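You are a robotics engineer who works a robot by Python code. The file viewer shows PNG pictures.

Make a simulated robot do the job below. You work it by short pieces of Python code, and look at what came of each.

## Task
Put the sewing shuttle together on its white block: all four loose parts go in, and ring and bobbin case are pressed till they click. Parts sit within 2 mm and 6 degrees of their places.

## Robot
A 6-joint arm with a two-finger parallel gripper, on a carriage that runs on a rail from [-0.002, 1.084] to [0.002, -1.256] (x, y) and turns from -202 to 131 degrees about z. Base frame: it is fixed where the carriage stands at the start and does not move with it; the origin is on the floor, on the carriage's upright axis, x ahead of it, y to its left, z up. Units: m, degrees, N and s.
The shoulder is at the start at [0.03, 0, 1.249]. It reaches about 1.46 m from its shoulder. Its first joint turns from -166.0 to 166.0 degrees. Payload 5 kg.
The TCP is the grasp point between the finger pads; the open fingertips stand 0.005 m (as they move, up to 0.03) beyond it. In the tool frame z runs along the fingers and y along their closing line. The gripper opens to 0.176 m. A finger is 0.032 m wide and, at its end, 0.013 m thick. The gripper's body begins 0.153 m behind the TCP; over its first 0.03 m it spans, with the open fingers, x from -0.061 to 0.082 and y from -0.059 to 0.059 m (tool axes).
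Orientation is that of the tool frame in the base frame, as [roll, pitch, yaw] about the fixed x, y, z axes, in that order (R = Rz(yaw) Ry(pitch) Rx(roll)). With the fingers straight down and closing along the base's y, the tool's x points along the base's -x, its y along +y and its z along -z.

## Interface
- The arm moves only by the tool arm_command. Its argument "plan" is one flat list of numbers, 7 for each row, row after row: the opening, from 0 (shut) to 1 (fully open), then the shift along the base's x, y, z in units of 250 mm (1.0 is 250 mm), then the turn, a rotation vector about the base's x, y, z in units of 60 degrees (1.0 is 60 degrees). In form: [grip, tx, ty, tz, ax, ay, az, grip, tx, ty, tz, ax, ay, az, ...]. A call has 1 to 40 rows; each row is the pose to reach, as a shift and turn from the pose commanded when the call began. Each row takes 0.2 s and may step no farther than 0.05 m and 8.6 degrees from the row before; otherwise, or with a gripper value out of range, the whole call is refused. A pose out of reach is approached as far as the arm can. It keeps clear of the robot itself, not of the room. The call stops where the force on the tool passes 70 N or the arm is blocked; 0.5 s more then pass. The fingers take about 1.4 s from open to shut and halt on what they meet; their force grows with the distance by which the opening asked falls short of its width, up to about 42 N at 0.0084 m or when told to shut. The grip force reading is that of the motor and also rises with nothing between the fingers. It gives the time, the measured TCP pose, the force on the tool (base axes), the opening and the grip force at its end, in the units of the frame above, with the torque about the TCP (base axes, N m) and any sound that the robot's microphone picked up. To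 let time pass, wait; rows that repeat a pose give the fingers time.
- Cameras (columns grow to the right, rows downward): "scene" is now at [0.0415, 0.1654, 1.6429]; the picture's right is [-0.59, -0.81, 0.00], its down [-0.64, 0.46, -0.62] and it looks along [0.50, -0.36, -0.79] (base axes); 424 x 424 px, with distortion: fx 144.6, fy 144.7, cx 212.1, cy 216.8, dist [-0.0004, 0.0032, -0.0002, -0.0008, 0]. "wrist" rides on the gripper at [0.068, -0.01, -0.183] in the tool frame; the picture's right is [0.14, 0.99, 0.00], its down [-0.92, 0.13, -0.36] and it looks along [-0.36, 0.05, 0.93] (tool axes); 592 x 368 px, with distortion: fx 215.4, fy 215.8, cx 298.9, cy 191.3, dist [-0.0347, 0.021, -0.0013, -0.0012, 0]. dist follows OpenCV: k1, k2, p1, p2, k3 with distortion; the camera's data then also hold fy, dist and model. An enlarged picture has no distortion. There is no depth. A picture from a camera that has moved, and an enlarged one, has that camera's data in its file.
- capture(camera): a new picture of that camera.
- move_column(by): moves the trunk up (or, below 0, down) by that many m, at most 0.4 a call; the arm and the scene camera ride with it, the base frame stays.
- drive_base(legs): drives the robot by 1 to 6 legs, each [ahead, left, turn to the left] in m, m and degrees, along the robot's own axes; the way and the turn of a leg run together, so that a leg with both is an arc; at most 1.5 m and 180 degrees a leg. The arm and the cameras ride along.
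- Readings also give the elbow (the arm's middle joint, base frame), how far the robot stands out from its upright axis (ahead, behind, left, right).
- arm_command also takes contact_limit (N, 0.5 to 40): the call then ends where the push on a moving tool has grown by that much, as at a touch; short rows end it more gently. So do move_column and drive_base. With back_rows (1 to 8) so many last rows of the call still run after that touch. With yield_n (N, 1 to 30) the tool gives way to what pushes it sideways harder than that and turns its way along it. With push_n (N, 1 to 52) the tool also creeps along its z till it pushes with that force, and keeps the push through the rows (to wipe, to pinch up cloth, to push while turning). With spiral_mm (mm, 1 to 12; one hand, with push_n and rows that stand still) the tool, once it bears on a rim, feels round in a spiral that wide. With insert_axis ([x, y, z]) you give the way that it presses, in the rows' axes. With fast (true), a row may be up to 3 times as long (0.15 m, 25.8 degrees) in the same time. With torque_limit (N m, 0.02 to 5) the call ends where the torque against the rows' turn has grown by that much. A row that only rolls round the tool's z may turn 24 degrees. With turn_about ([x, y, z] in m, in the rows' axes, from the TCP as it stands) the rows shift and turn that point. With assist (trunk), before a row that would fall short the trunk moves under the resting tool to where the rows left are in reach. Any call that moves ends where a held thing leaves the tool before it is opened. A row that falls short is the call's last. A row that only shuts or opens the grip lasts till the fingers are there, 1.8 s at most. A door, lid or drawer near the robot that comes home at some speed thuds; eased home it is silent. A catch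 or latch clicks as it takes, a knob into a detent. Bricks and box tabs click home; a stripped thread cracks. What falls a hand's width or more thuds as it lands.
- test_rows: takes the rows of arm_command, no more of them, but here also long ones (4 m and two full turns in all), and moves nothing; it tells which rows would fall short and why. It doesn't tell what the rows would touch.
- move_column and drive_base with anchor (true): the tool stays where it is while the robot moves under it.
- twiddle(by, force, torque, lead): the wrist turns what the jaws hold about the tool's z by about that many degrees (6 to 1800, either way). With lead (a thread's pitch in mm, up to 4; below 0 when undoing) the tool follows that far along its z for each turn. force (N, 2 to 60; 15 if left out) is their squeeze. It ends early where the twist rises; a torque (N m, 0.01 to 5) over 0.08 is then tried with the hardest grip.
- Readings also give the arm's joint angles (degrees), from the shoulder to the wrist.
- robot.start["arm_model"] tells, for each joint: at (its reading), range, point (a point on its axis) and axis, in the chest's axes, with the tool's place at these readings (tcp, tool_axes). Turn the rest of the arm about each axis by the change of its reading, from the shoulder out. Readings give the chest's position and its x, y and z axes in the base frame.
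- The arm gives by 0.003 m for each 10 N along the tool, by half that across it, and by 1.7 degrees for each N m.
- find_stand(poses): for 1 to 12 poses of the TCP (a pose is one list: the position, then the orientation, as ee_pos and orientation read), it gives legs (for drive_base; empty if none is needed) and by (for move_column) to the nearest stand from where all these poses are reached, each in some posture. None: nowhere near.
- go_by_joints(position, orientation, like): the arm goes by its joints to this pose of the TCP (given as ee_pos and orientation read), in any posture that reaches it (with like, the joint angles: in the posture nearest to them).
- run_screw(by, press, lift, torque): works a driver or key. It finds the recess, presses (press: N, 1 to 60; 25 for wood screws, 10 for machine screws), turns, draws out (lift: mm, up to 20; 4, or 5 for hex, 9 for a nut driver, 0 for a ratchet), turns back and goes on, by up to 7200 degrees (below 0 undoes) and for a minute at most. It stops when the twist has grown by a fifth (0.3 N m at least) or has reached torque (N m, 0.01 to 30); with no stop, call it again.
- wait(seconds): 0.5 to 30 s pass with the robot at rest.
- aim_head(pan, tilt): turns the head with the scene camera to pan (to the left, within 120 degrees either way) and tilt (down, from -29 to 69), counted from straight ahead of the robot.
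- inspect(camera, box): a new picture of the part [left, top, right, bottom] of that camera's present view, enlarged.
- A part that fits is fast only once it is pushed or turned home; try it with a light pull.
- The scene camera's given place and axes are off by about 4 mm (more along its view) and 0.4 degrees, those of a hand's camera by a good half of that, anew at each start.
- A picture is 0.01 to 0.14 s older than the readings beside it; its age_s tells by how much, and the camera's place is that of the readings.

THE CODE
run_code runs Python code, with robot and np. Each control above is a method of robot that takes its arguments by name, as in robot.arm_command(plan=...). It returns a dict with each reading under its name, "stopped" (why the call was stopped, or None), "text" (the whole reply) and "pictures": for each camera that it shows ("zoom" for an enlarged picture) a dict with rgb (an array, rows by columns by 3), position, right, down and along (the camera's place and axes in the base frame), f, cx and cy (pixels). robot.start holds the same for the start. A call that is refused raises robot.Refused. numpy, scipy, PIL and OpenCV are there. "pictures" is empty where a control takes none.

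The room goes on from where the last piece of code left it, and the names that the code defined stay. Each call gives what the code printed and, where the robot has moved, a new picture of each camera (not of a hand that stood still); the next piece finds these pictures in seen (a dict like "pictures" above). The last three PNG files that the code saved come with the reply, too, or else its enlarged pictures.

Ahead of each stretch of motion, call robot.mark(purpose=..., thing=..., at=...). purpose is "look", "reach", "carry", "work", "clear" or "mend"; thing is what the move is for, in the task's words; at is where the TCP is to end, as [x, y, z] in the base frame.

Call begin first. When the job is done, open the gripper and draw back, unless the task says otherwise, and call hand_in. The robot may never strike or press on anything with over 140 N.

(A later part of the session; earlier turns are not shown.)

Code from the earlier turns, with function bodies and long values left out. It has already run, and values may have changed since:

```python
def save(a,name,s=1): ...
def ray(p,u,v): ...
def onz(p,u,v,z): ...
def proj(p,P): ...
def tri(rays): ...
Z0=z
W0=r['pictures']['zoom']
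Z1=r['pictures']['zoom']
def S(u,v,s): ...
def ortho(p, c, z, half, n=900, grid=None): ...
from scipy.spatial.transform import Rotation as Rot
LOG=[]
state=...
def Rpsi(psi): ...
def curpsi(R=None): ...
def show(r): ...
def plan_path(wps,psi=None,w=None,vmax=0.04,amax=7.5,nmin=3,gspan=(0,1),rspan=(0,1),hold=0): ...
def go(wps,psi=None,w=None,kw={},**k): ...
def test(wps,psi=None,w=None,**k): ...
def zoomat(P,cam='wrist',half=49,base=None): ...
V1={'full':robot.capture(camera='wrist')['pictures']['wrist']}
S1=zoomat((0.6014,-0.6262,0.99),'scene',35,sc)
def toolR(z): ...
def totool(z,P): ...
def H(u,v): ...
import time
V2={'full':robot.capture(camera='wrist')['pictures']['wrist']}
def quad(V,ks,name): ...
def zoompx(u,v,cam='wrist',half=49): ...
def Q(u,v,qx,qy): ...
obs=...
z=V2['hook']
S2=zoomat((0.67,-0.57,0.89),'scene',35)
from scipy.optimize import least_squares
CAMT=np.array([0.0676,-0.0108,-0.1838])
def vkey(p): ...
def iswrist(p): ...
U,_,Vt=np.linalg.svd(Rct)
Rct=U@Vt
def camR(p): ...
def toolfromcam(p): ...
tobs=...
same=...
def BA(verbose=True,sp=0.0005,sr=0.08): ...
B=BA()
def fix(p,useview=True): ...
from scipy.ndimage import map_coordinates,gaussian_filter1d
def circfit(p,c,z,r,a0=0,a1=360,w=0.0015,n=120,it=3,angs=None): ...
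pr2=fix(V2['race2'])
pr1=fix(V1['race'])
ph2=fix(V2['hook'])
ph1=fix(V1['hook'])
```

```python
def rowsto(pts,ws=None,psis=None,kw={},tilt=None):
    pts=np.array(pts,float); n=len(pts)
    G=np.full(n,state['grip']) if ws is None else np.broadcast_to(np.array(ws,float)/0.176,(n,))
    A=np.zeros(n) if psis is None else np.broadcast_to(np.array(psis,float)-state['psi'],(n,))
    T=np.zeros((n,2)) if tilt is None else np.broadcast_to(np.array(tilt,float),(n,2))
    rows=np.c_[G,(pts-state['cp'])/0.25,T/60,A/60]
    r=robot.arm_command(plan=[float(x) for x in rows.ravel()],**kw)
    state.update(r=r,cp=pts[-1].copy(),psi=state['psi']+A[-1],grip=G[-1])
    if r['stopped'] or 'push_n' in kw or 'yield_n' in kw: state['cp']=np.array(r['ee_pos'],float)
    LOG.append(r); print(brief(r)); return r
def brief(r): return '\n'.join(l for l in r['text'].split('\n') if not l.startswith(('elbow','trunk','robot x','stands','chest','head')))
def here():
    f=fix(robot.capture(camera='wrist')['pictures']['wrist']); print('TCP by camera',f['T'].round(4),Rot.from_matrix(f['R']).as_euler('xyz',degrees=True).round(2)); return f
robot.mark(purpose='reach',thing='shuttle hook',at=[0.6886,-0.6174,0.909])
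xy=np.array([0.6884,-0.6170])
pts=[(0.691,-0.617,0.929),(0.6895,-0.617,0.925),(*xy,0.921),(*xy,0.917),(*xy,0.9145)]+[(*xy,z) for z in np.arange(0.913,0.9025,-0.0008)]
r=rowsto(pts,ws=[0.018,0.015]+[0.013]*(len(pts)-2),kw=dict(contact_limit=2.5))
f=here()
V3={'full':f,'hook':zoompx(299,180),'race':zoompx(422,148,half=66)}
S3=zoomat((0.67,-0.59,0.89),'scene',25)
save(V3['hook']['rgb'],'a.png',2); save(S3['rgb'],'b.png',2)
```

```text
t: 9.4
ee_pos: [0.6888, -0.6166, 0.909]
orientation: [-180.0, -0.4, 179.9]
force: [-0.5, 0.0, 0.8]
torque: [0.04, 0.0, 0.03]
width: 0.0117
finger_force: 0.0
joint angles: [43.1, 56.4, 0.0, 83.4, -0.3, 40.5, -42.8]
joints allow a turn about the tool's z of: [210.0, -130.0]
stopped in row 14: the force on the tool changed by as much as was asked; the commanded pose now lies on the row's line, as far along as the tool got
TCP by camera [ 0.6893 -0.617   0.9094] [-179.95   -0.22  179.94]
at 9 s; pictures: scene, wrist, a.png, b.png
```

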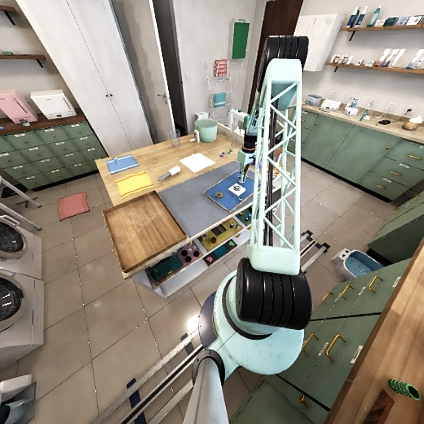

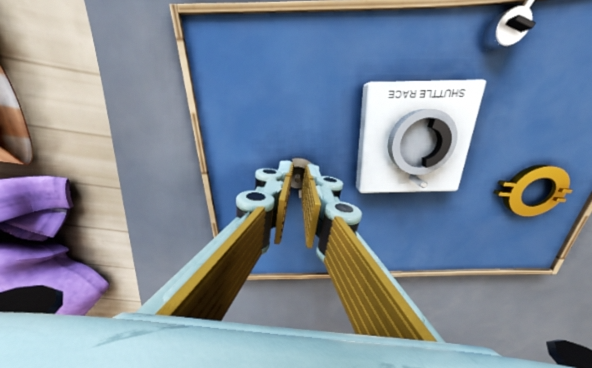

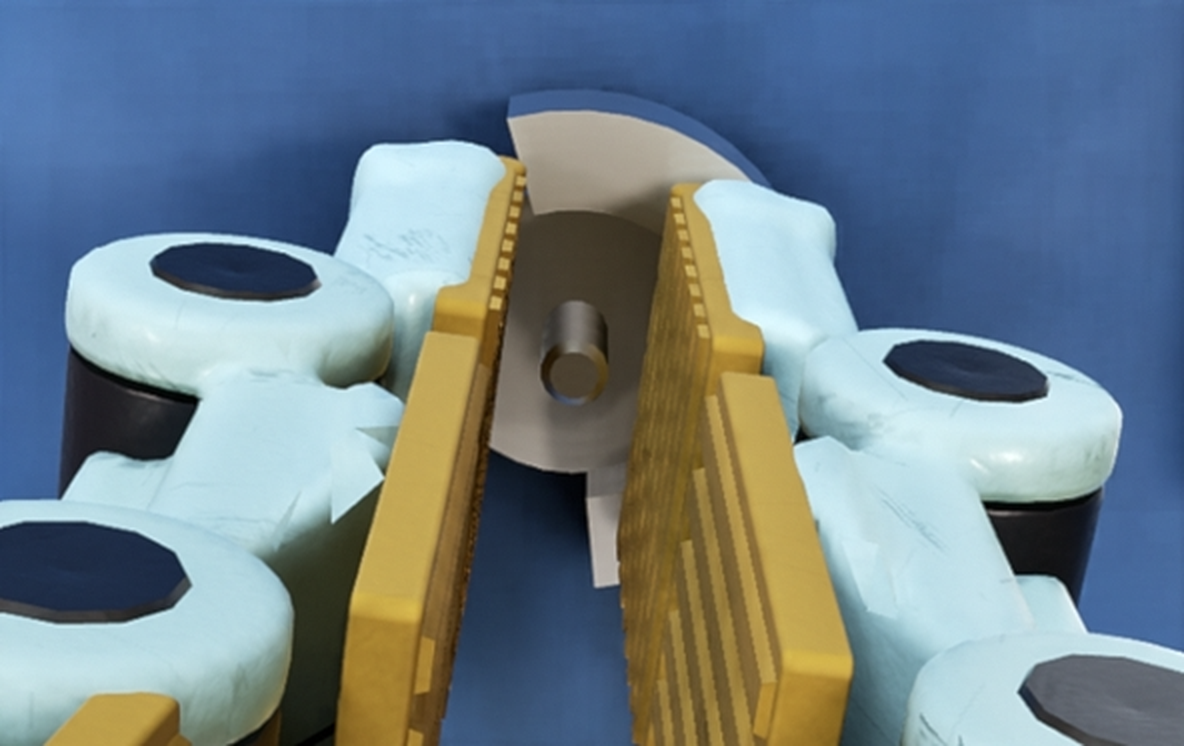

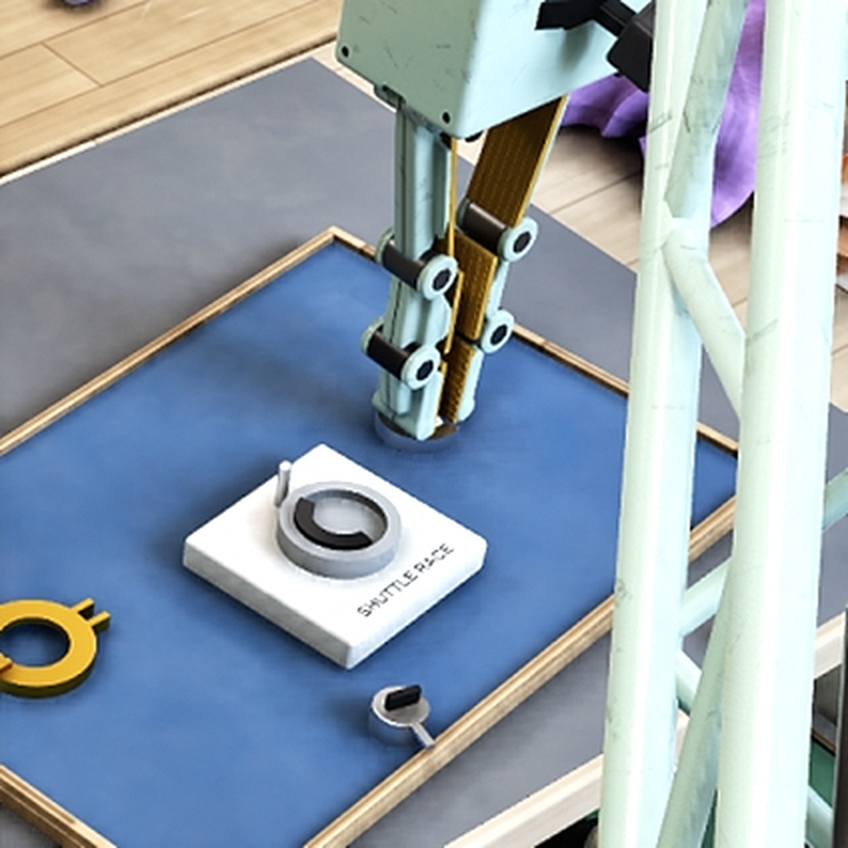

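```python
p=state['cp']+[0,0,0.0003]
r=rowsto([p,p],ws=[0.0,0.0])
f=here()
V4={'full':f,'hook':zoompx(299,180)}
save(V4['hook']['rgb'],'a.png',2)
for V in (V3,V4):
    q=fix(V['hook']); c=circfit(q,(0.6886,-0.6174),0.8876,0.0028,w=0.0008,it=2); print(c,q['R'].T@(np.r_[c[0],0.8876]-q['T']))
```

```text
t: 10.4
ee_pos: [0.6888, -0.6166, 0.9089]
orientation: [-180.0, -0.4, 179.9]
force: [0.1, -0.1, -0.6]
torque: [-0.02, 0.01, 0.02]
width: 0.0057
finger_force: 38.8
joint angles: [43.1, 56.4, 0.0, 83.4, -0.3, 40.5, -42.8]
joints allow a turn about the tool's z of: [210.0, -130.0]
TCP by camera [ 0.6893 -0.6171  0.9094] [-179.94   -0.23  179.94]
(array([ 0.68928, -0.61687]), np.float64(0.00279), 0.043) [-7.52304581e-05  1.77158179e-04  2.18269498e-02]
(array([ 0.68926, -0.617  ]), np.float64(0.00279), 0.137) [-7.56797621e-05  8.42968331e-05  2.18184915e-02]
at 10 s; pictures: scene, wrist, a.png
```

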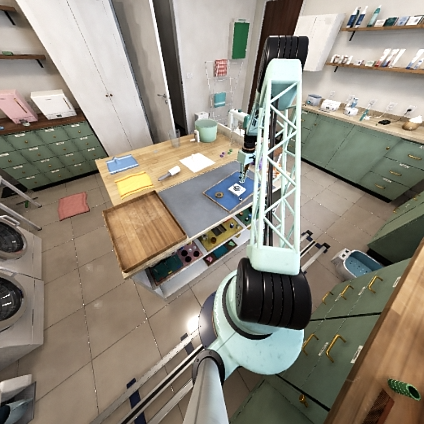

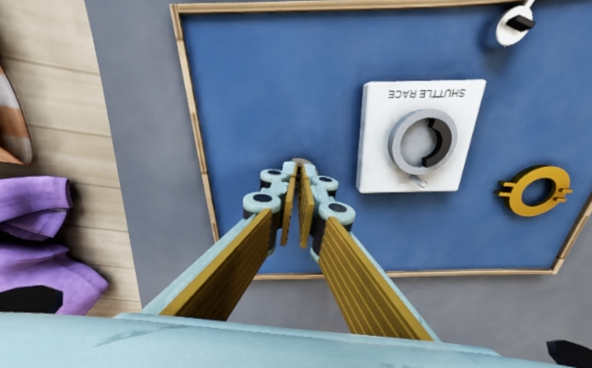

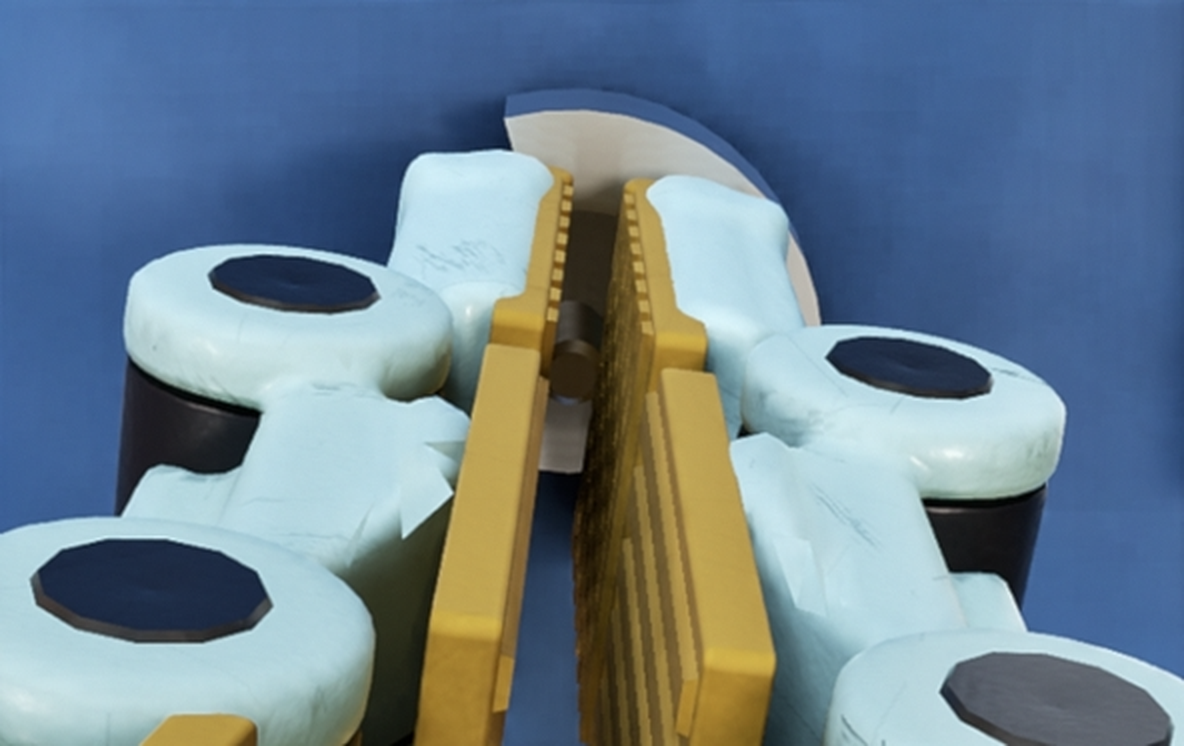

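```python
robot.mark(purpose='carry',thing='shuttle hook',at=[0.6353,-0.5137,0.933])
wps=[(0.6888,-0.6166,0.965),(0.640,-0.522,0.968),(0.635,-0.5137,0.950)]
test(wps,-188.6,rspan=(0.13,1),amax=8)
r=go(wps,-188.6,rspan=(0.13,1),amax=8)
time.sleep(1)
f=here()
V5={'full':f,'hook':zoompx(299,170),'wide':zoompx(299,170,half=90)}
S5=zoomat((0.635,-0.514,0.91),'scene',25)
save(V5['hook']['rgb'],'a.png',2); save(V5['wide']['rgb'],'b.png',2); save(S5['rgb'],'c.png',2)
```

```text
every row is in reach
32 rows
t: 17.3
ee_pos: [0.635, -0.5147, 0.9495]
orientation: [-179.9, 0.1, -8.8]
force: [0.6, -0.2, -0.4]
torque: [-0.04, -0.01, 0.01]
width: 0.0057
finger_force: 38.9
joint angles: [40.3, 47.2, 0.0, 100.9, 0.0, 32.0, 148.4]
elbow: [0.4141, -0.3298, 1.6581]
joints allow a turn about the tool's z of: [20.0, -320.0]
trunk travel left (down, up): [-0.216, 0.134]
robot x, y, heading: [-0.0021, -0.0024, 0.3]
stands out: [0.724, 0.247, 1.314, 1.486]
chest position: [0.0001, -0.0001, 1.2483]
chest axes: [[1.0, 0.0, 0.0], [0.0, 1.0, 0.0], [0.0, 0.0, 1.0]]
head pan, tilt: [-36.0, 51.9]
TCP by camera [ 0.6347 -0.5161  0.9509] [-1.7995e+02  9.0000e-02 -8.7200e+00]
at 17 s; pictures: scene, wrist, a.png, b.png, c.png
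```

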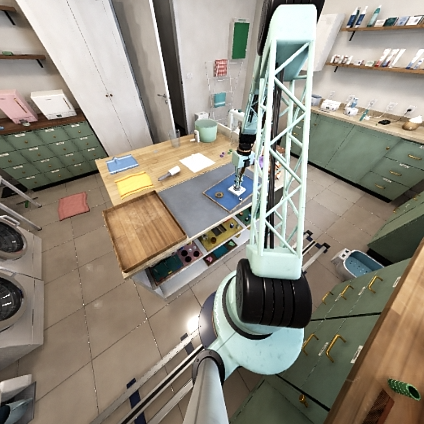

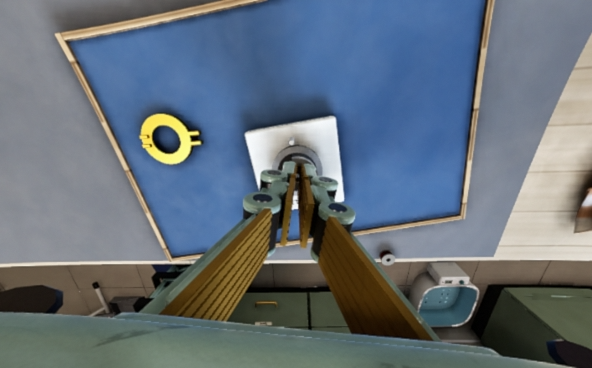

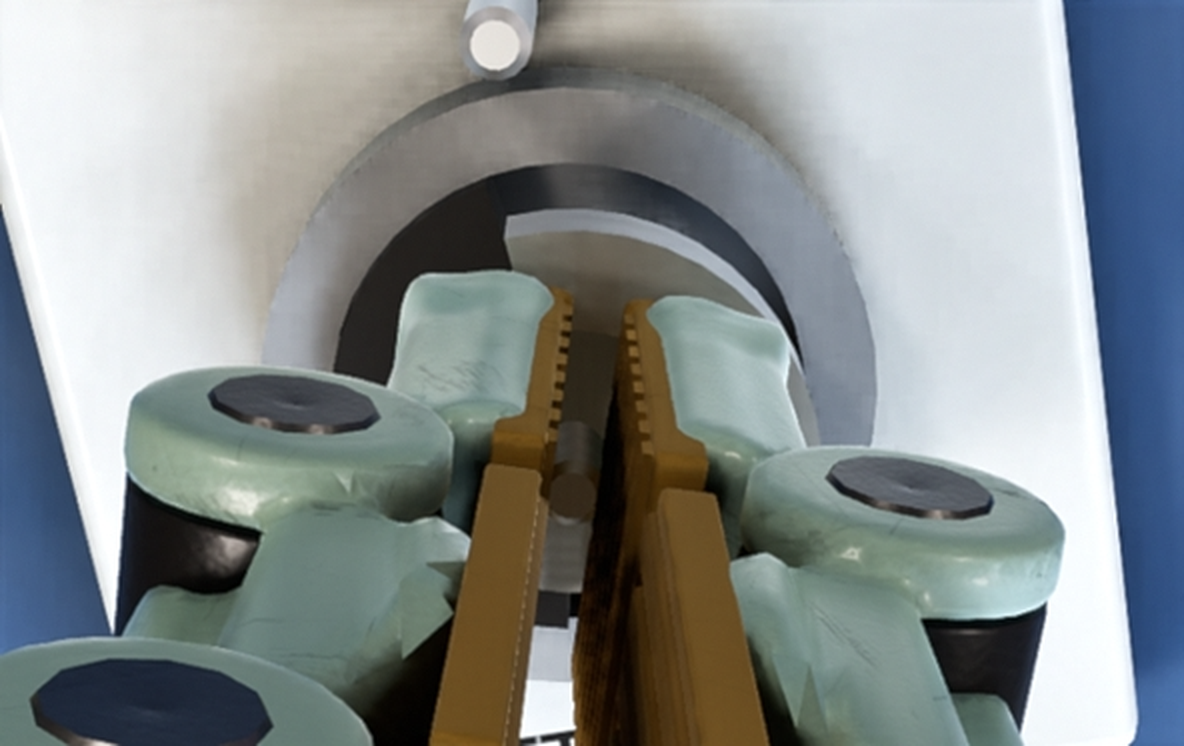

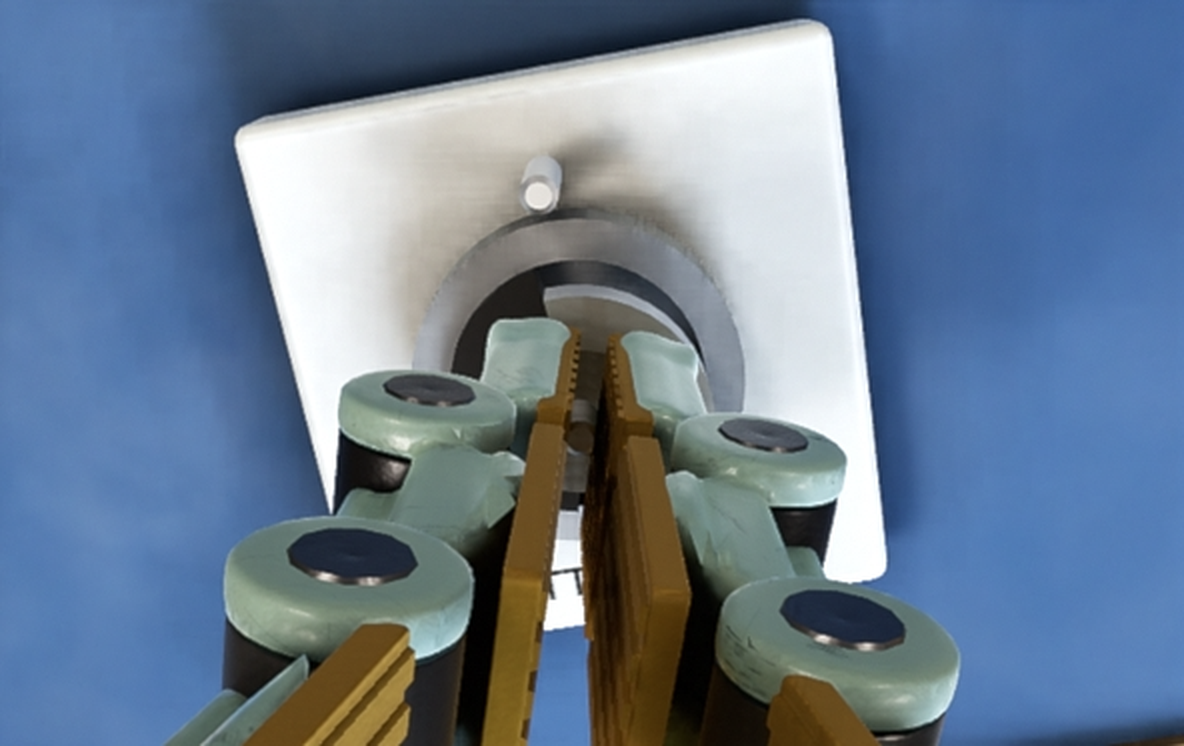

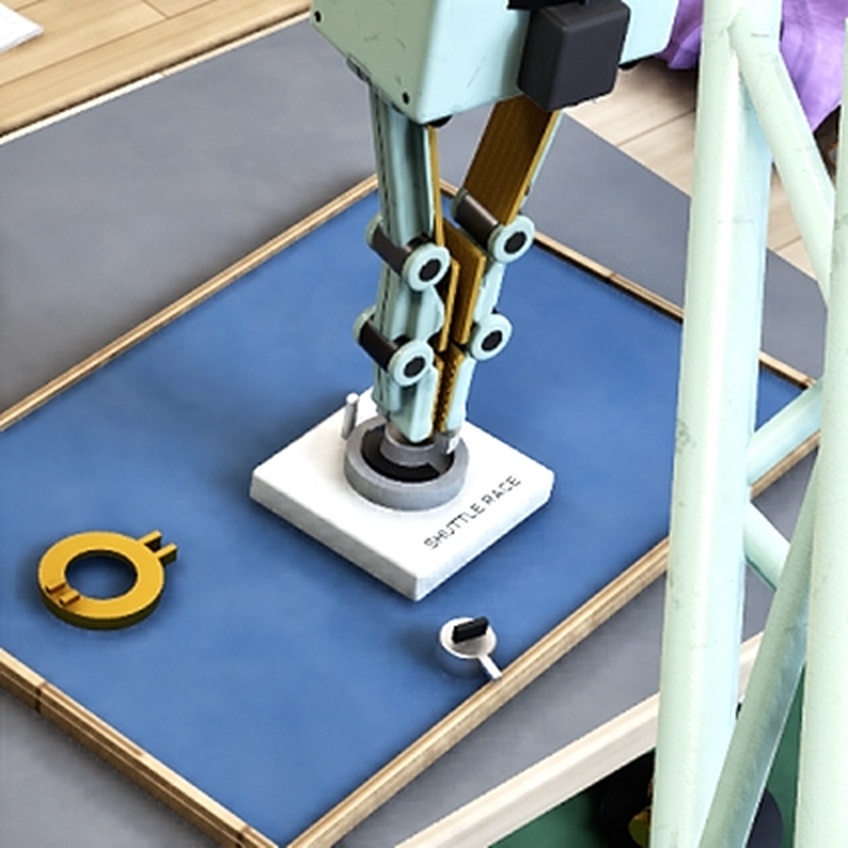

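```python
V5['ring']=zoompx(170,138);V5['trFL']=zoompx(62,42);V5['trNR']=zoompx(462,208);V5['bob']=zoompx(388,257);V5['trNL']=zoompx(170,255)
quad(V5,['ring','trFL','trNR','bob'],'a.png')
save(V3['race']['rgb'],'b.png',2.5)
save(np.hstack([V5['ring']['rgb'][:,60:560],V2['ring2']['rgb'][:,50:550]]),'c.png',1.6)
```

```text
at 17 s; pictures: a.png, b.png, c.png
```

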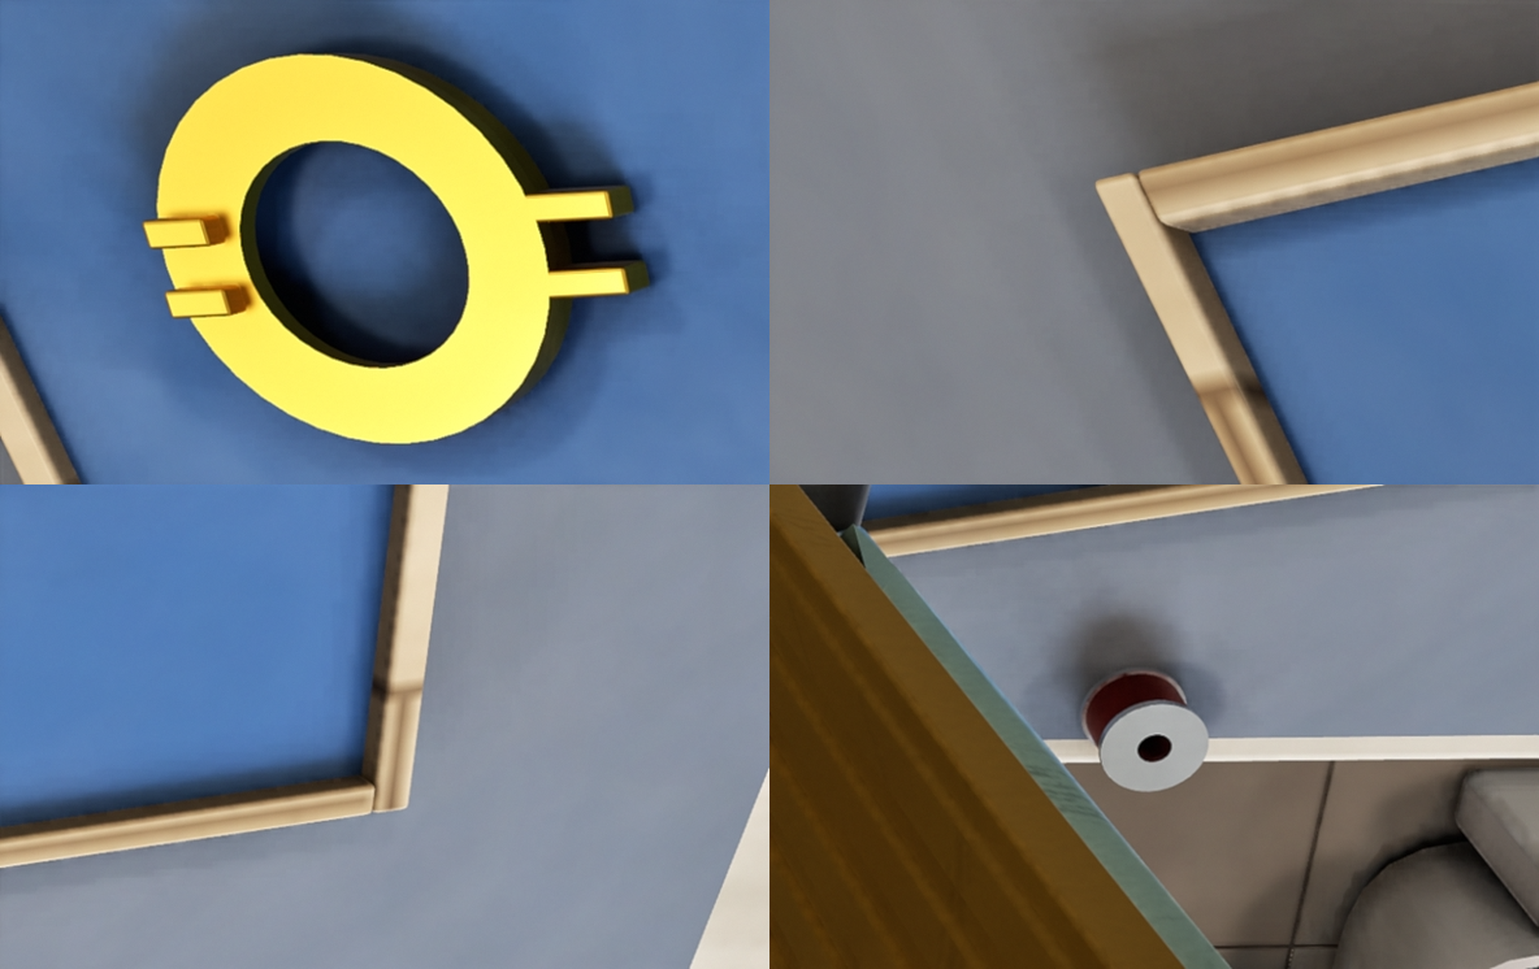

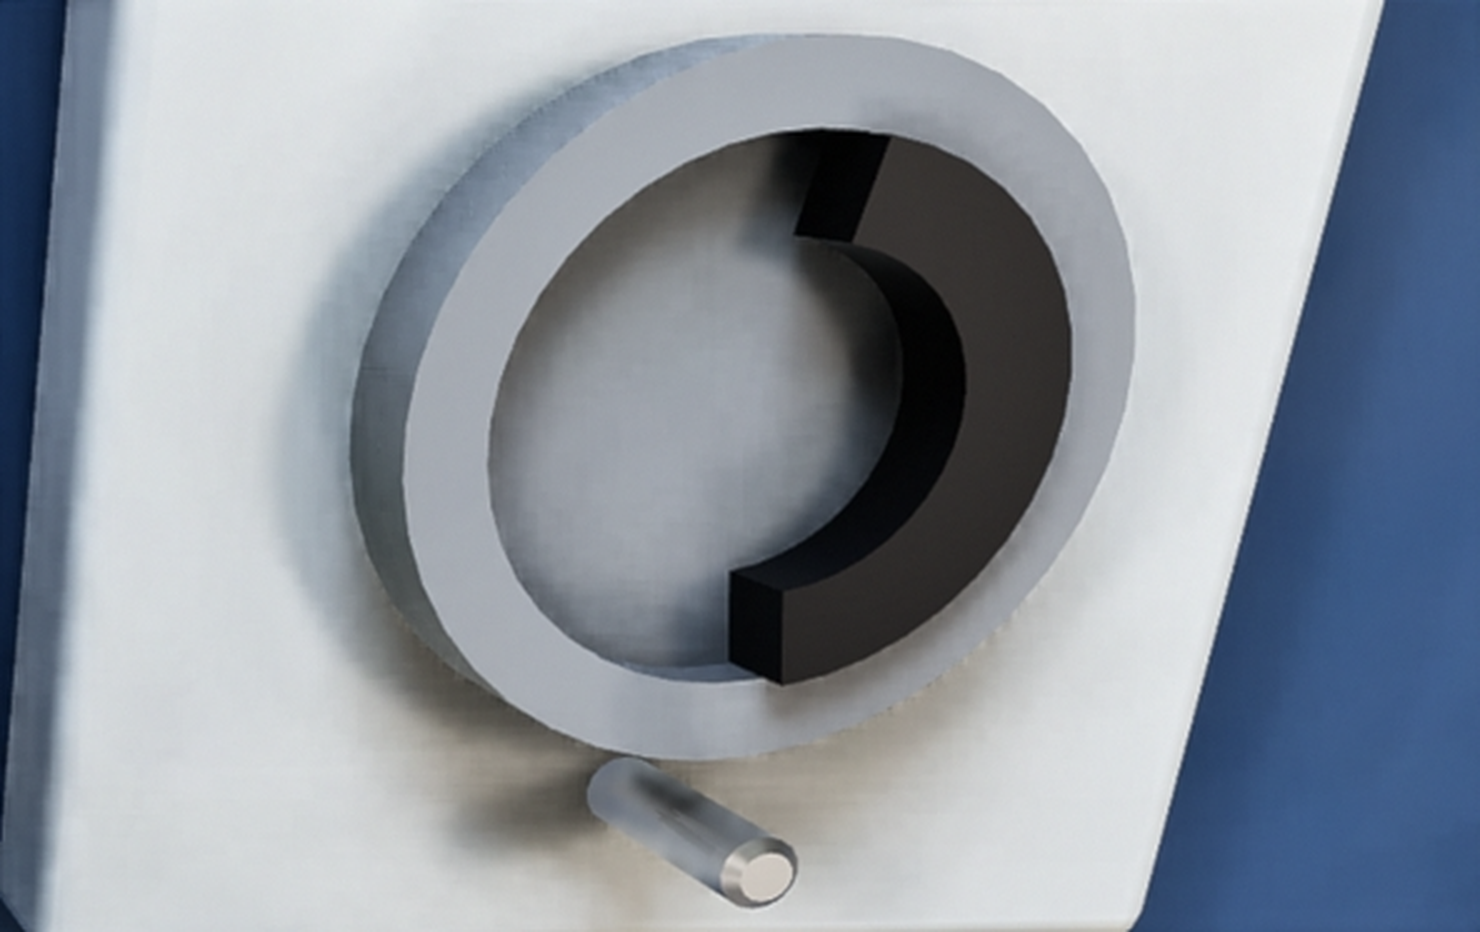

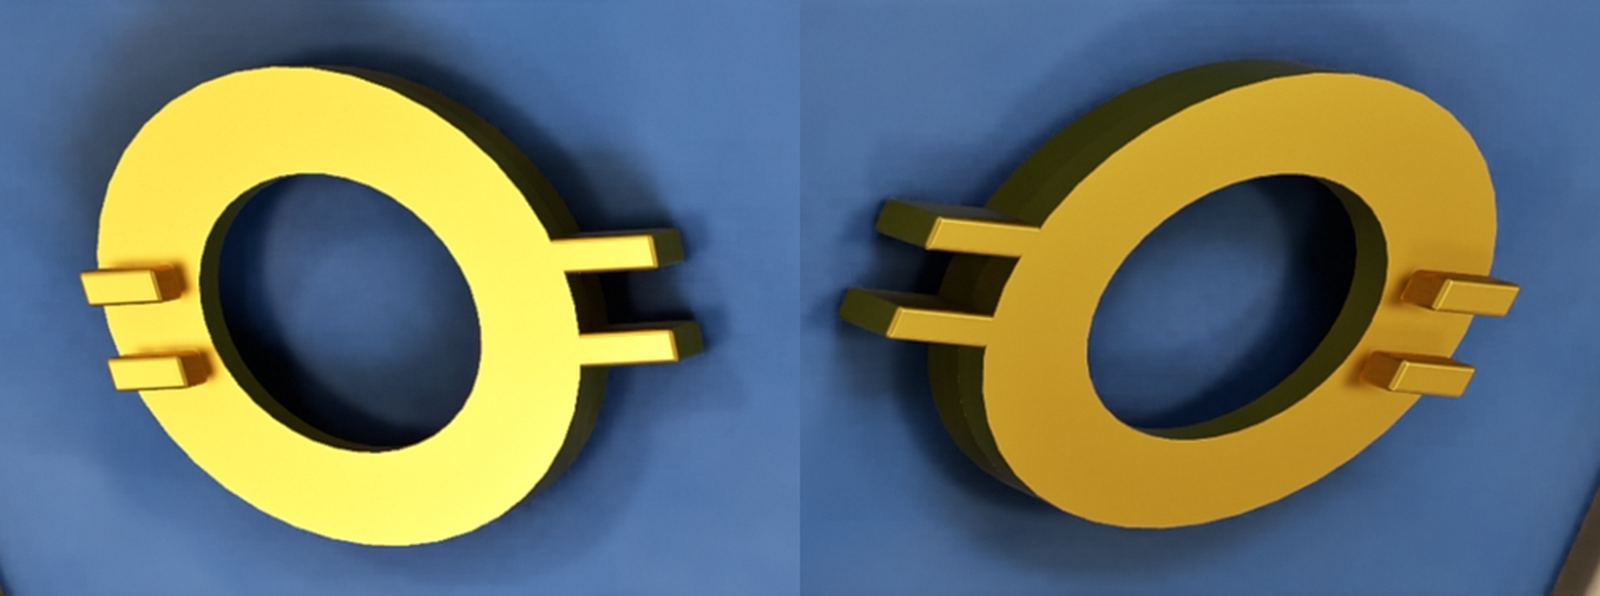

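```python
obs['trFL'].append((V5['trFL'],Q(1095,180,1,0)))
obs['trFLm'].append((V5['trFL'],Q(1218,387,1,0)))
obs['trNR'].append((V5['trNR'],Q(407,809,0,1)))
obs['trNRm'].append((V5['trNR'],Q(403,692,0,1)))
obs['bob'].append((V5['bob'],Q(1154,748,1,1)))
obs['forkF'].append((V5['ring'],Q(608,192,0,0)))
obs['forkN'].append((V5['ring'],Q(630,292,0,0)))
obs['lugF'].append((V5['ring'],Q(143,220,0,0)))
obs['pin']+=[(V5['hook'],S(494,46,2)),(V3['race'],S(766,877,2.5))]
obs['drvN'].append((V3['race'],S(851,241,2.5)));obs['drvNb'].append((V3['race'],S(793,235,2.5)))
obs['drvF'].append((V3['race'],S(783,590,2.5)));obs['drvFb'].append((V3['race'],S(730,570,2.5)))
obs['drvFo']=[(V3['race'],S(782,685,2.5)),(V2['race'],S(833,523,2)),(V5['hook'],S(487,176,2))]
obs['post'].append((V3['hook'],S(574,375,2)));obs['rimN'].append((V3['hook'],S(507,119,2)));obs['rimF'].append((V3['hook'],S(594,587,2)));obs['rimNb'].append((V3['hook'],S(510,97,2)));obs['rimNi'].append((V3['hook'],S(534,215,2)))
obs['rootF']=[(V5['ring'],Q(525,195,0,0)),(V2['ring2'],Q(985,281,1,0)),(V1['ring'],Q(1123,271,1,0))]
obs['rootN']=[(V5['ring'],Q(549,297,0,0)),(V2['ring2'],Q(1031,184,1,0)),(V1['ring'],Q(1148,209,1,0))]
same[-1]+=['rootF','rootN']; same[4].append('drvFo')
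tobs+=[(V3['hook'],V3['hook'],S(527,167,2),1,-1,0.0117),(V3['hook'],V3['hook'],S(671,188,2),1,1,0.0117)]
B=BA(sp=0.0006)
q=fix(V5['hook']); print('TCP',q['T'])
pr2=fix(V2['race2']);pr3=fix(V3['race'])
for zz in [0.903,0.904,0.905]:
    print(zz,'out',circfit(q,(0.6353,-0.5137),zz,0.028,w=0.001,angs=np.r_[np.linspace(-95,0,70),np.linspace(20,75,50)]),circfit(pr2,(0.6353,-0.5137-.5*(zz-.904)),zz,0.028,w=0.001),circfit(pr3,(0.6353,-0.5137-.5*(zz-.904)),zz,0.028,w=0.001))
    print(zz,'in',circfit(pr2,(0.6353,-0.5137-.5*(zz-.904)),zz,0.0215,185,340,w=0.001),circfit(pr3,(0.6353,-0.5137-.5*(zz-.904)),zz,0.0215,185,340,w=0.001))
q3=fix(V3['hook'])
for k,uv in dict(post=(573,495),rimN=(503,239)).items():
    d=(q3['R'].T@(B['P'][k]-q3['T'])); X=onz(q,*S(*uv,2),(q['T']+q['R']@d)[2]); print(k,d,X,q['R'].T@(X-q['T']))
save(ortho(q,(0.64,-0.513),0.904,0.04,1000,0.005),'a.png')
```

```text
cost 47.05737933068902 134 max 5.124111988254931
mount [-0.56  2.96  3.18] [-0.24 -0.03 -0.13] sd [0.42 0.25 1.68] [0.07 0.06 0.09]
scene [ 2.5 -3.6  9.6] [ 0.29  0.34 -0.48]
[ 0.0055 -0.6644  1.3031] [-0.07  0.06  0.15] [-0.05 -0.03  0.06]
[ 0.5346 -0.6377  1.1848] [ 0.05 -0.22 -0.27] [ 0.02 -0.05  0.03]
[ 0.6224 -0.6276  1.0935] [-0.47 -0.67  0.11] [ 0.02  0.03 -0.08]
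[ 0.6256 -0.6284  1.1165] [ 0.47 -0.14  0.5 ] [ 0.02  0.03 -0.04]
[ 0.7034 -0.5159  1.1346] [-0.02  1.69 -0.5 ] [ 0.04 -0.    0.02]
{0.0117: (np.float64(25.8), np.float64(1.8)), 0.022: (np.float64(25.9), np.float64(1.6)), 0.04: (np.float64(26.6), np.float64(1.6))} 0.015625650480679786 8.664099861139152e-05
post [ 0.6887 -0.6176  0.888 ] [0.5 0.4 1.8]
rimN [ 0.6695 -0.6258  0.8834] [0.4 0.4 1.8]
rimF [ 0.7092 -0.6131  0.8834] [0.5 0.4 1.8]
rimNb [ 0.6693 -0.6257  0.8755] [0.5 0.4 2. ]
rimNi [ 0.6771 -0.6226  0.8834] [0.4 0.4 1.8]
rimFi [ 0.7009 -0.6149  0.8834] [0.5 0.4 1.8]
rimFib [ 0.7015 -0.6149  0.8762] [0.7 0.4 2.2]
drvN [ 0.6219 -0.5136  0.9062] [0.4 0.5 1.7]
drvNb [ 0.622  -0.5137  0.8988] [0.4 0.5 1.8]
drvF [ 0.6482 -0.5094  0.9065] [0.4 0.5 1.7]
drvFb [ 0.6482 -0.5095  0.8989] [0.4 0.5 1.8]
E1 [ 0.6037 -0.5514  0.8927] [0.4 0.4 1.8]
E2 [ 0.5995 -0.5251  0.8927] [0.4 0.5 1.8]
trNR [ 0.5603 -0.7385  0.8776] [0.5 0.5 1.7]
trNRm [ 0.5833 -0.7317  0.8781] [0.4 0.5 1.7]
forkN [ 0.6637 -0.4039  0.8825] [0.5 0.7 1.7]
forkF [ 0.678  -0.4031  0.8824] [0.5 0.7 1.7]
lugF [ 0.6749 -0.3369  0.8859] [0.6 0.9 1.8]
pin [ 0.669  -0.5083  0.9154] [0.4 0.5 1.7]
trFL [ 0.7699 -0.2789  0.8778] [0.7 1.  1.7]
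trFLm [ 0.7471 -0.2858  0.8779] [0.7 1.  1.8]
trNL [ 0.4937 -0.3239  0.8777] [0.6 0.8 1.7]
trFR [ 0.8369 -0.6941  0.8777] [0.9 0.6 1.8]
bob [ 0.4907 -0.6465  0.8741] [0.5 0.4 1.7]
cfing [ 0.5156 -0.4615  0.8877] [0.5 0.6 1.7]
cfroot [ 0.5296 -0.4627  0.8879] [0.5 0.6 1.8]
drvFo [ 0.6557 -0.5068  0.9064] [0.4 0.5 1.7]
rootF [ 0.6775 -0.3909  0.8822] [0.5 0.7 1.7]
rootN [ 0.6628 -0.3915  0.8823] [0.5 0.7 1.7]
TCP [ 0.63467464 -0.51444115  0.95039667]
0.903 out (array([ 0.63528, -0.51375]), np.float64(0.0281), 0.056) (array([ 0.63551, -0.51358]), np.float64(0.02805), 0.039) (array([ 0.63557, -0.5135 ]), np.float64(0.02803), 0.039)
0.903 in (array([ 0.63551, -0.5136 ]), np.float64(0.02143), 0.022) (array([ 0.63555, -0.51352]), np.float64(0.02143), 0.022)
0.904 out (array([ 0.63558, -0.51376]), np.float64(0.02797), 0.06) (array([ 0.63547, -0.51411]), np.float64(0.02792), 0.039) (array([ 0.6355, -0.5141]), np.float64(0.02788), 0.038)
0.904 in (array([ 0.63547, -0.51413]), np.float64(0.02133), 0.021) (array([ 0.63548, -0.51411]), np.float64(0.02132), 0.021)
0.905 out (array([ 0.63588, -0.51378]), np.float64(0.02784), 0.06) (array([ 0.63542, -0.51464]), np.float64(0.02778), 0.039) (array([ 0.63543, -0.5147 ]), np.float64(0.02773), 0.038)
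0.905 in (array([ 0.63543, -0.51466]), np.float64(0.02123), 0.021) (array([ 0.63541, -0.51471]), np.float64(0.0212), 0.021)
post [1.37689785e-05 7.84363147e-05 2.15237782e-02] [ 0.63460284 -0.51440989  0.9288728 ] [-4.18797086e-05  1.34913936e-05  2.15239668e-02]
rimN [ 0.0192365  -0.00811025  0.02621208] [ 0.65488429 -0.50898939  0.92416706] [ 0.01919349 -0.00840552  0.0262126 ]
at 17 s; pictures: a.png
```

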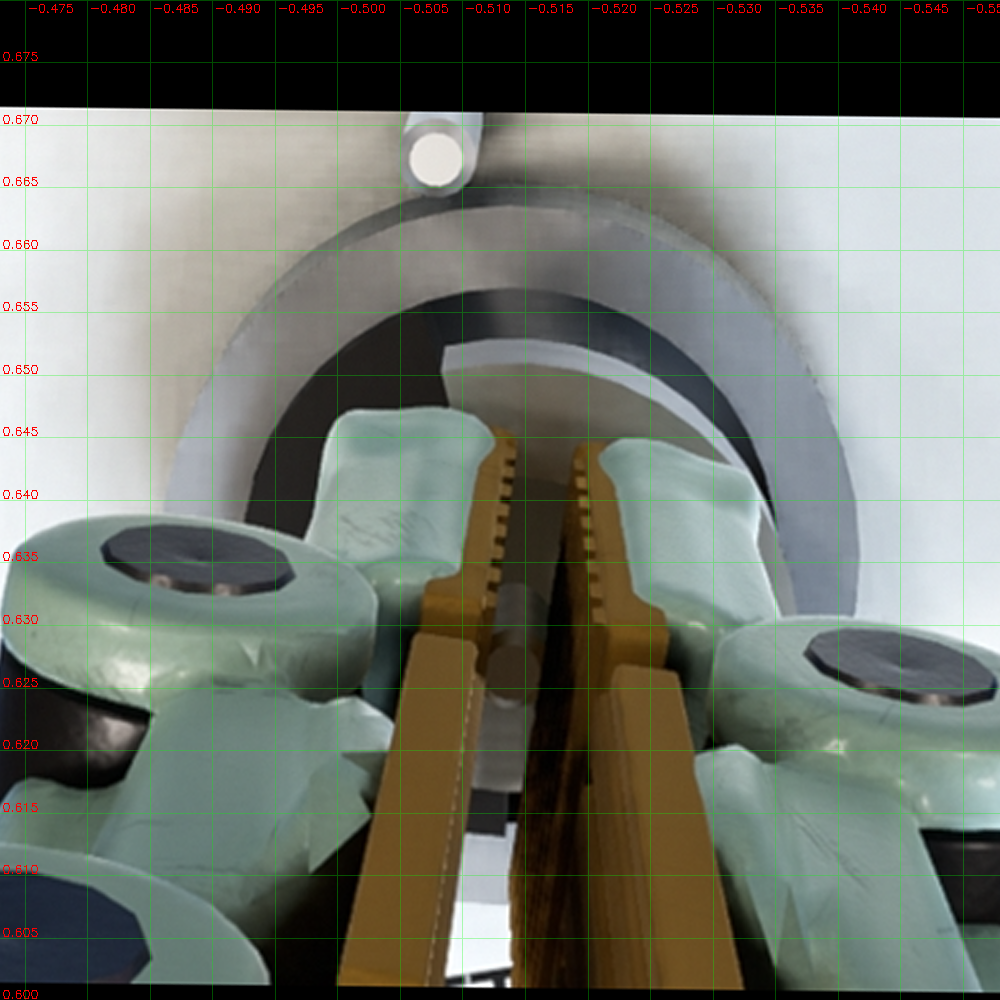

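```python
RC=np.array([0.6355,-0.5138]); ZR=0.9035
c0=state['cp'].copy(); d=np.array([0.0009,0.0006,-0.0065])
r=rowsto([c0+d*[.5,.5,.35],c0+d*[1,1,.75],c0+d],psis=[-189.0,-189.4,-189.4])
time.sleep(1)
def racecheck(angs=np.r_[np.linspace(-95,0,70),np.linspace(20,75,50)],v=170):
    z=zoompx(299,v); q=fix(z,False)
    c=circfit(q,RC,ZR,0.028,w=0.0015,angs=angs,it=4)
    print('T',q['T'].round(4),'race',c,' race - tool axis (mm):',((c[0]-(q['T']+q['R']@[0,0,0.03])[:2])*1e3).round(2)); return z,q
z6,q6=racecheck()
save(z6['rgb'],'a.png',2)
save(ortho(q6,(0.64,-0.513),ZR,0.04,1000,0.005),'b.png')
```

```text
t: 18.3
ee_pos: [0.6358, -0.5138, 0.944]
orientation: [180.0, 0.0, -9.2]
force: [-0.3, 0.5, 0.2]
torque: [-0.05, 0.05, 0.01]
width: 0.0057
finger_force: 38.6
joint angles: [40.3, 47.6, 0.0, 100.9, 0.0, 31.6, 148.9]
joints allow a turn about the tool's z of: [20.0, -320.0]
T [ 0.6353 -0.5153  0.9429] race (array([ 0.6364 , -0.51459]), np.float64(0.02784), 0.059)  race - tool axis (mm): [1.08 0.72]
at 18 s; pictures: scene, wrist, a.png, b.png
```

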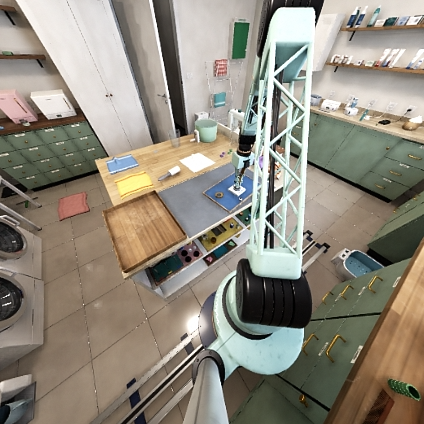

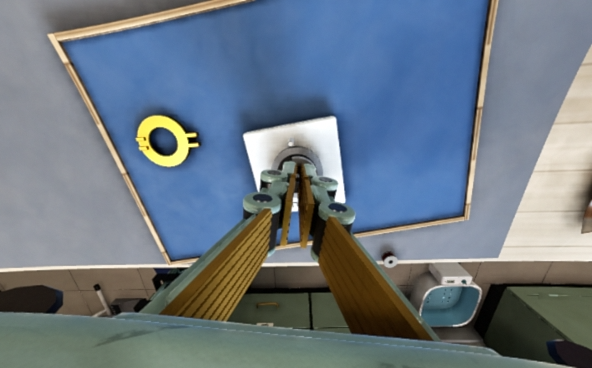

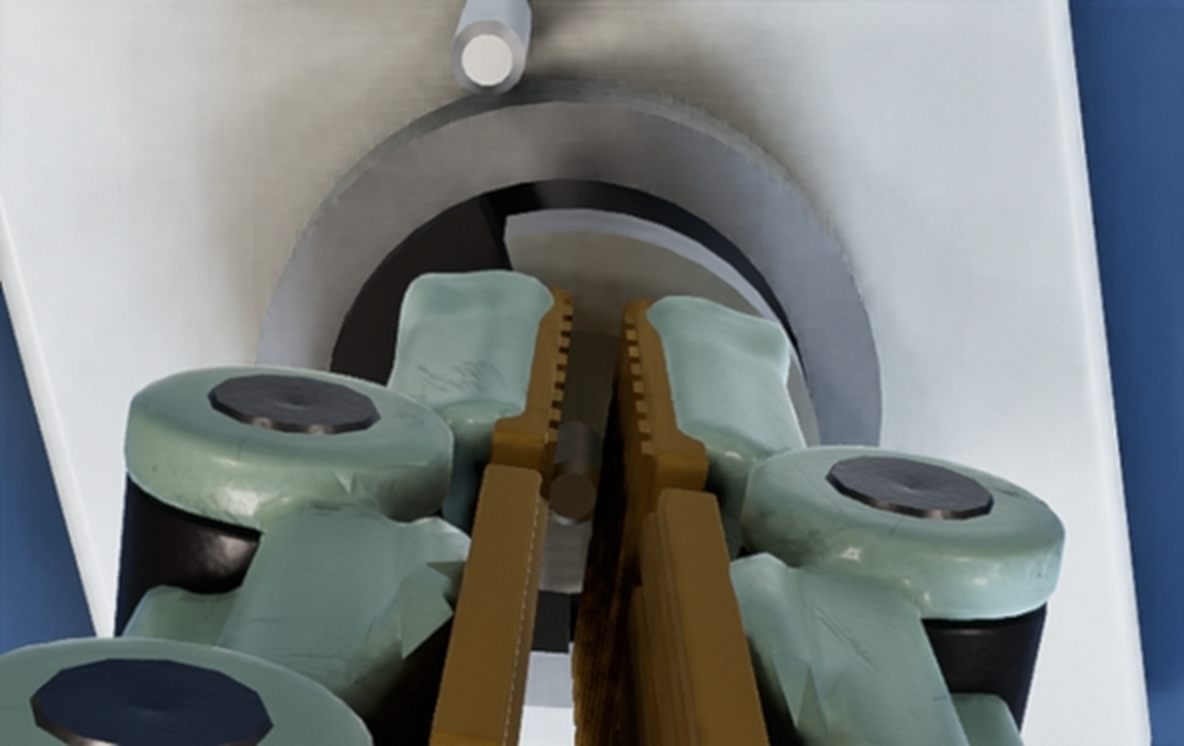

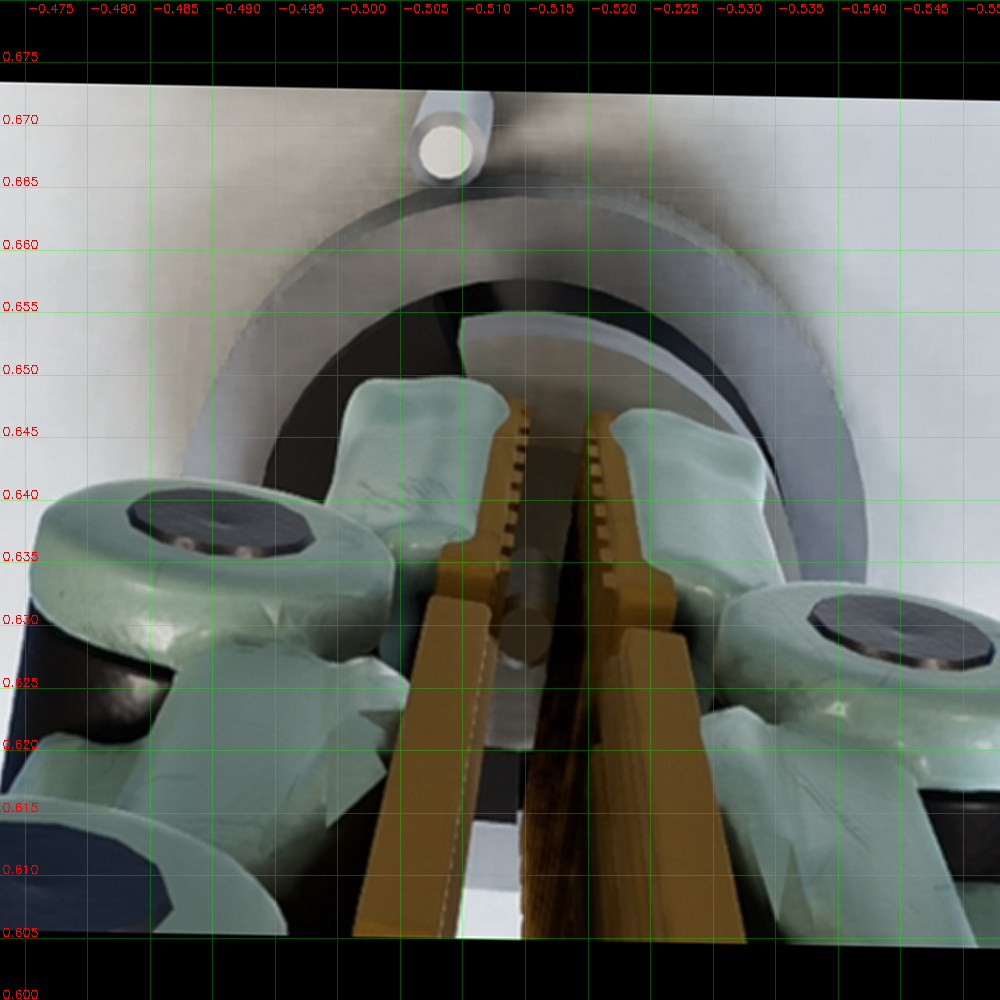

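```python
c0=state['cp'].copy(); xy=c0[:2]+[0.0006,0.0007]
pts=[(*xy,z) for z in np.arange(c0[2]-0.0008,0.9295,-0.0009)]
r=rowsto(pts,kw=dict(contact_limit=3))
time.sleep(1)
def racecheck(angs=np.r_[np.linspace(-95,0,70),np.linspace(20,75,50)],v=170,dz=0.03,z=None):
    z=z or zoompx(299,v); q=fix(z,False)
    c=circfit(q,RC,ZR,0.028,w=0.0015,angs=angs,it=4)
    o=q['position']; X=o+(np.r_[c[0],ZR]-o)*0.02803/c[1]; off=np.r_[RC,ZR]-X
    q['position']=o+off; q['T']=q['T']+off
    print('T',q['T'].round(4),'fit',c,' race - tool axis (mm):',((RC-(q['T']+q['R']@[0,0,dz])[:2])*1e3).round(2)); return z,q
z7,q7=racecheck()
save(z7['rgb'],'a.png',2)
S7=zoomat((0.635,-0.514,0.91),'scene',20);save(S7['rgb'],'b.png',2)
```

```text
t: 21.7
ee_pos: [0.6367, -0.512, 0.9335]
orientation: [180.0, 0.0, -9.2]
force: [0.4, -0.1, 0.8]
torque: [-0.01, 0.02, 0.0]
width: 0.0057
finger_force: 39.1
joint angles: [40.2, 48.4, 0.0, 100.9, 0.0, 30.7, 149.0]
joints allow a turn about the tool's z of: [20.0, -320.0]
stopped in row 15: the force on the tool changed by as much as was asked; the commanded pose now lies on the row's line, as far along as the tool got
T [ 0.6358 -0.5134  0.9337] fit (array([ 0.63595, -0.51521]), np.float64(0.02786), 0.042)  race - tool axis (mm): [-0.35 -0.43]
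at 22 s; pictures: scene, wrist, a.png, b.png
```

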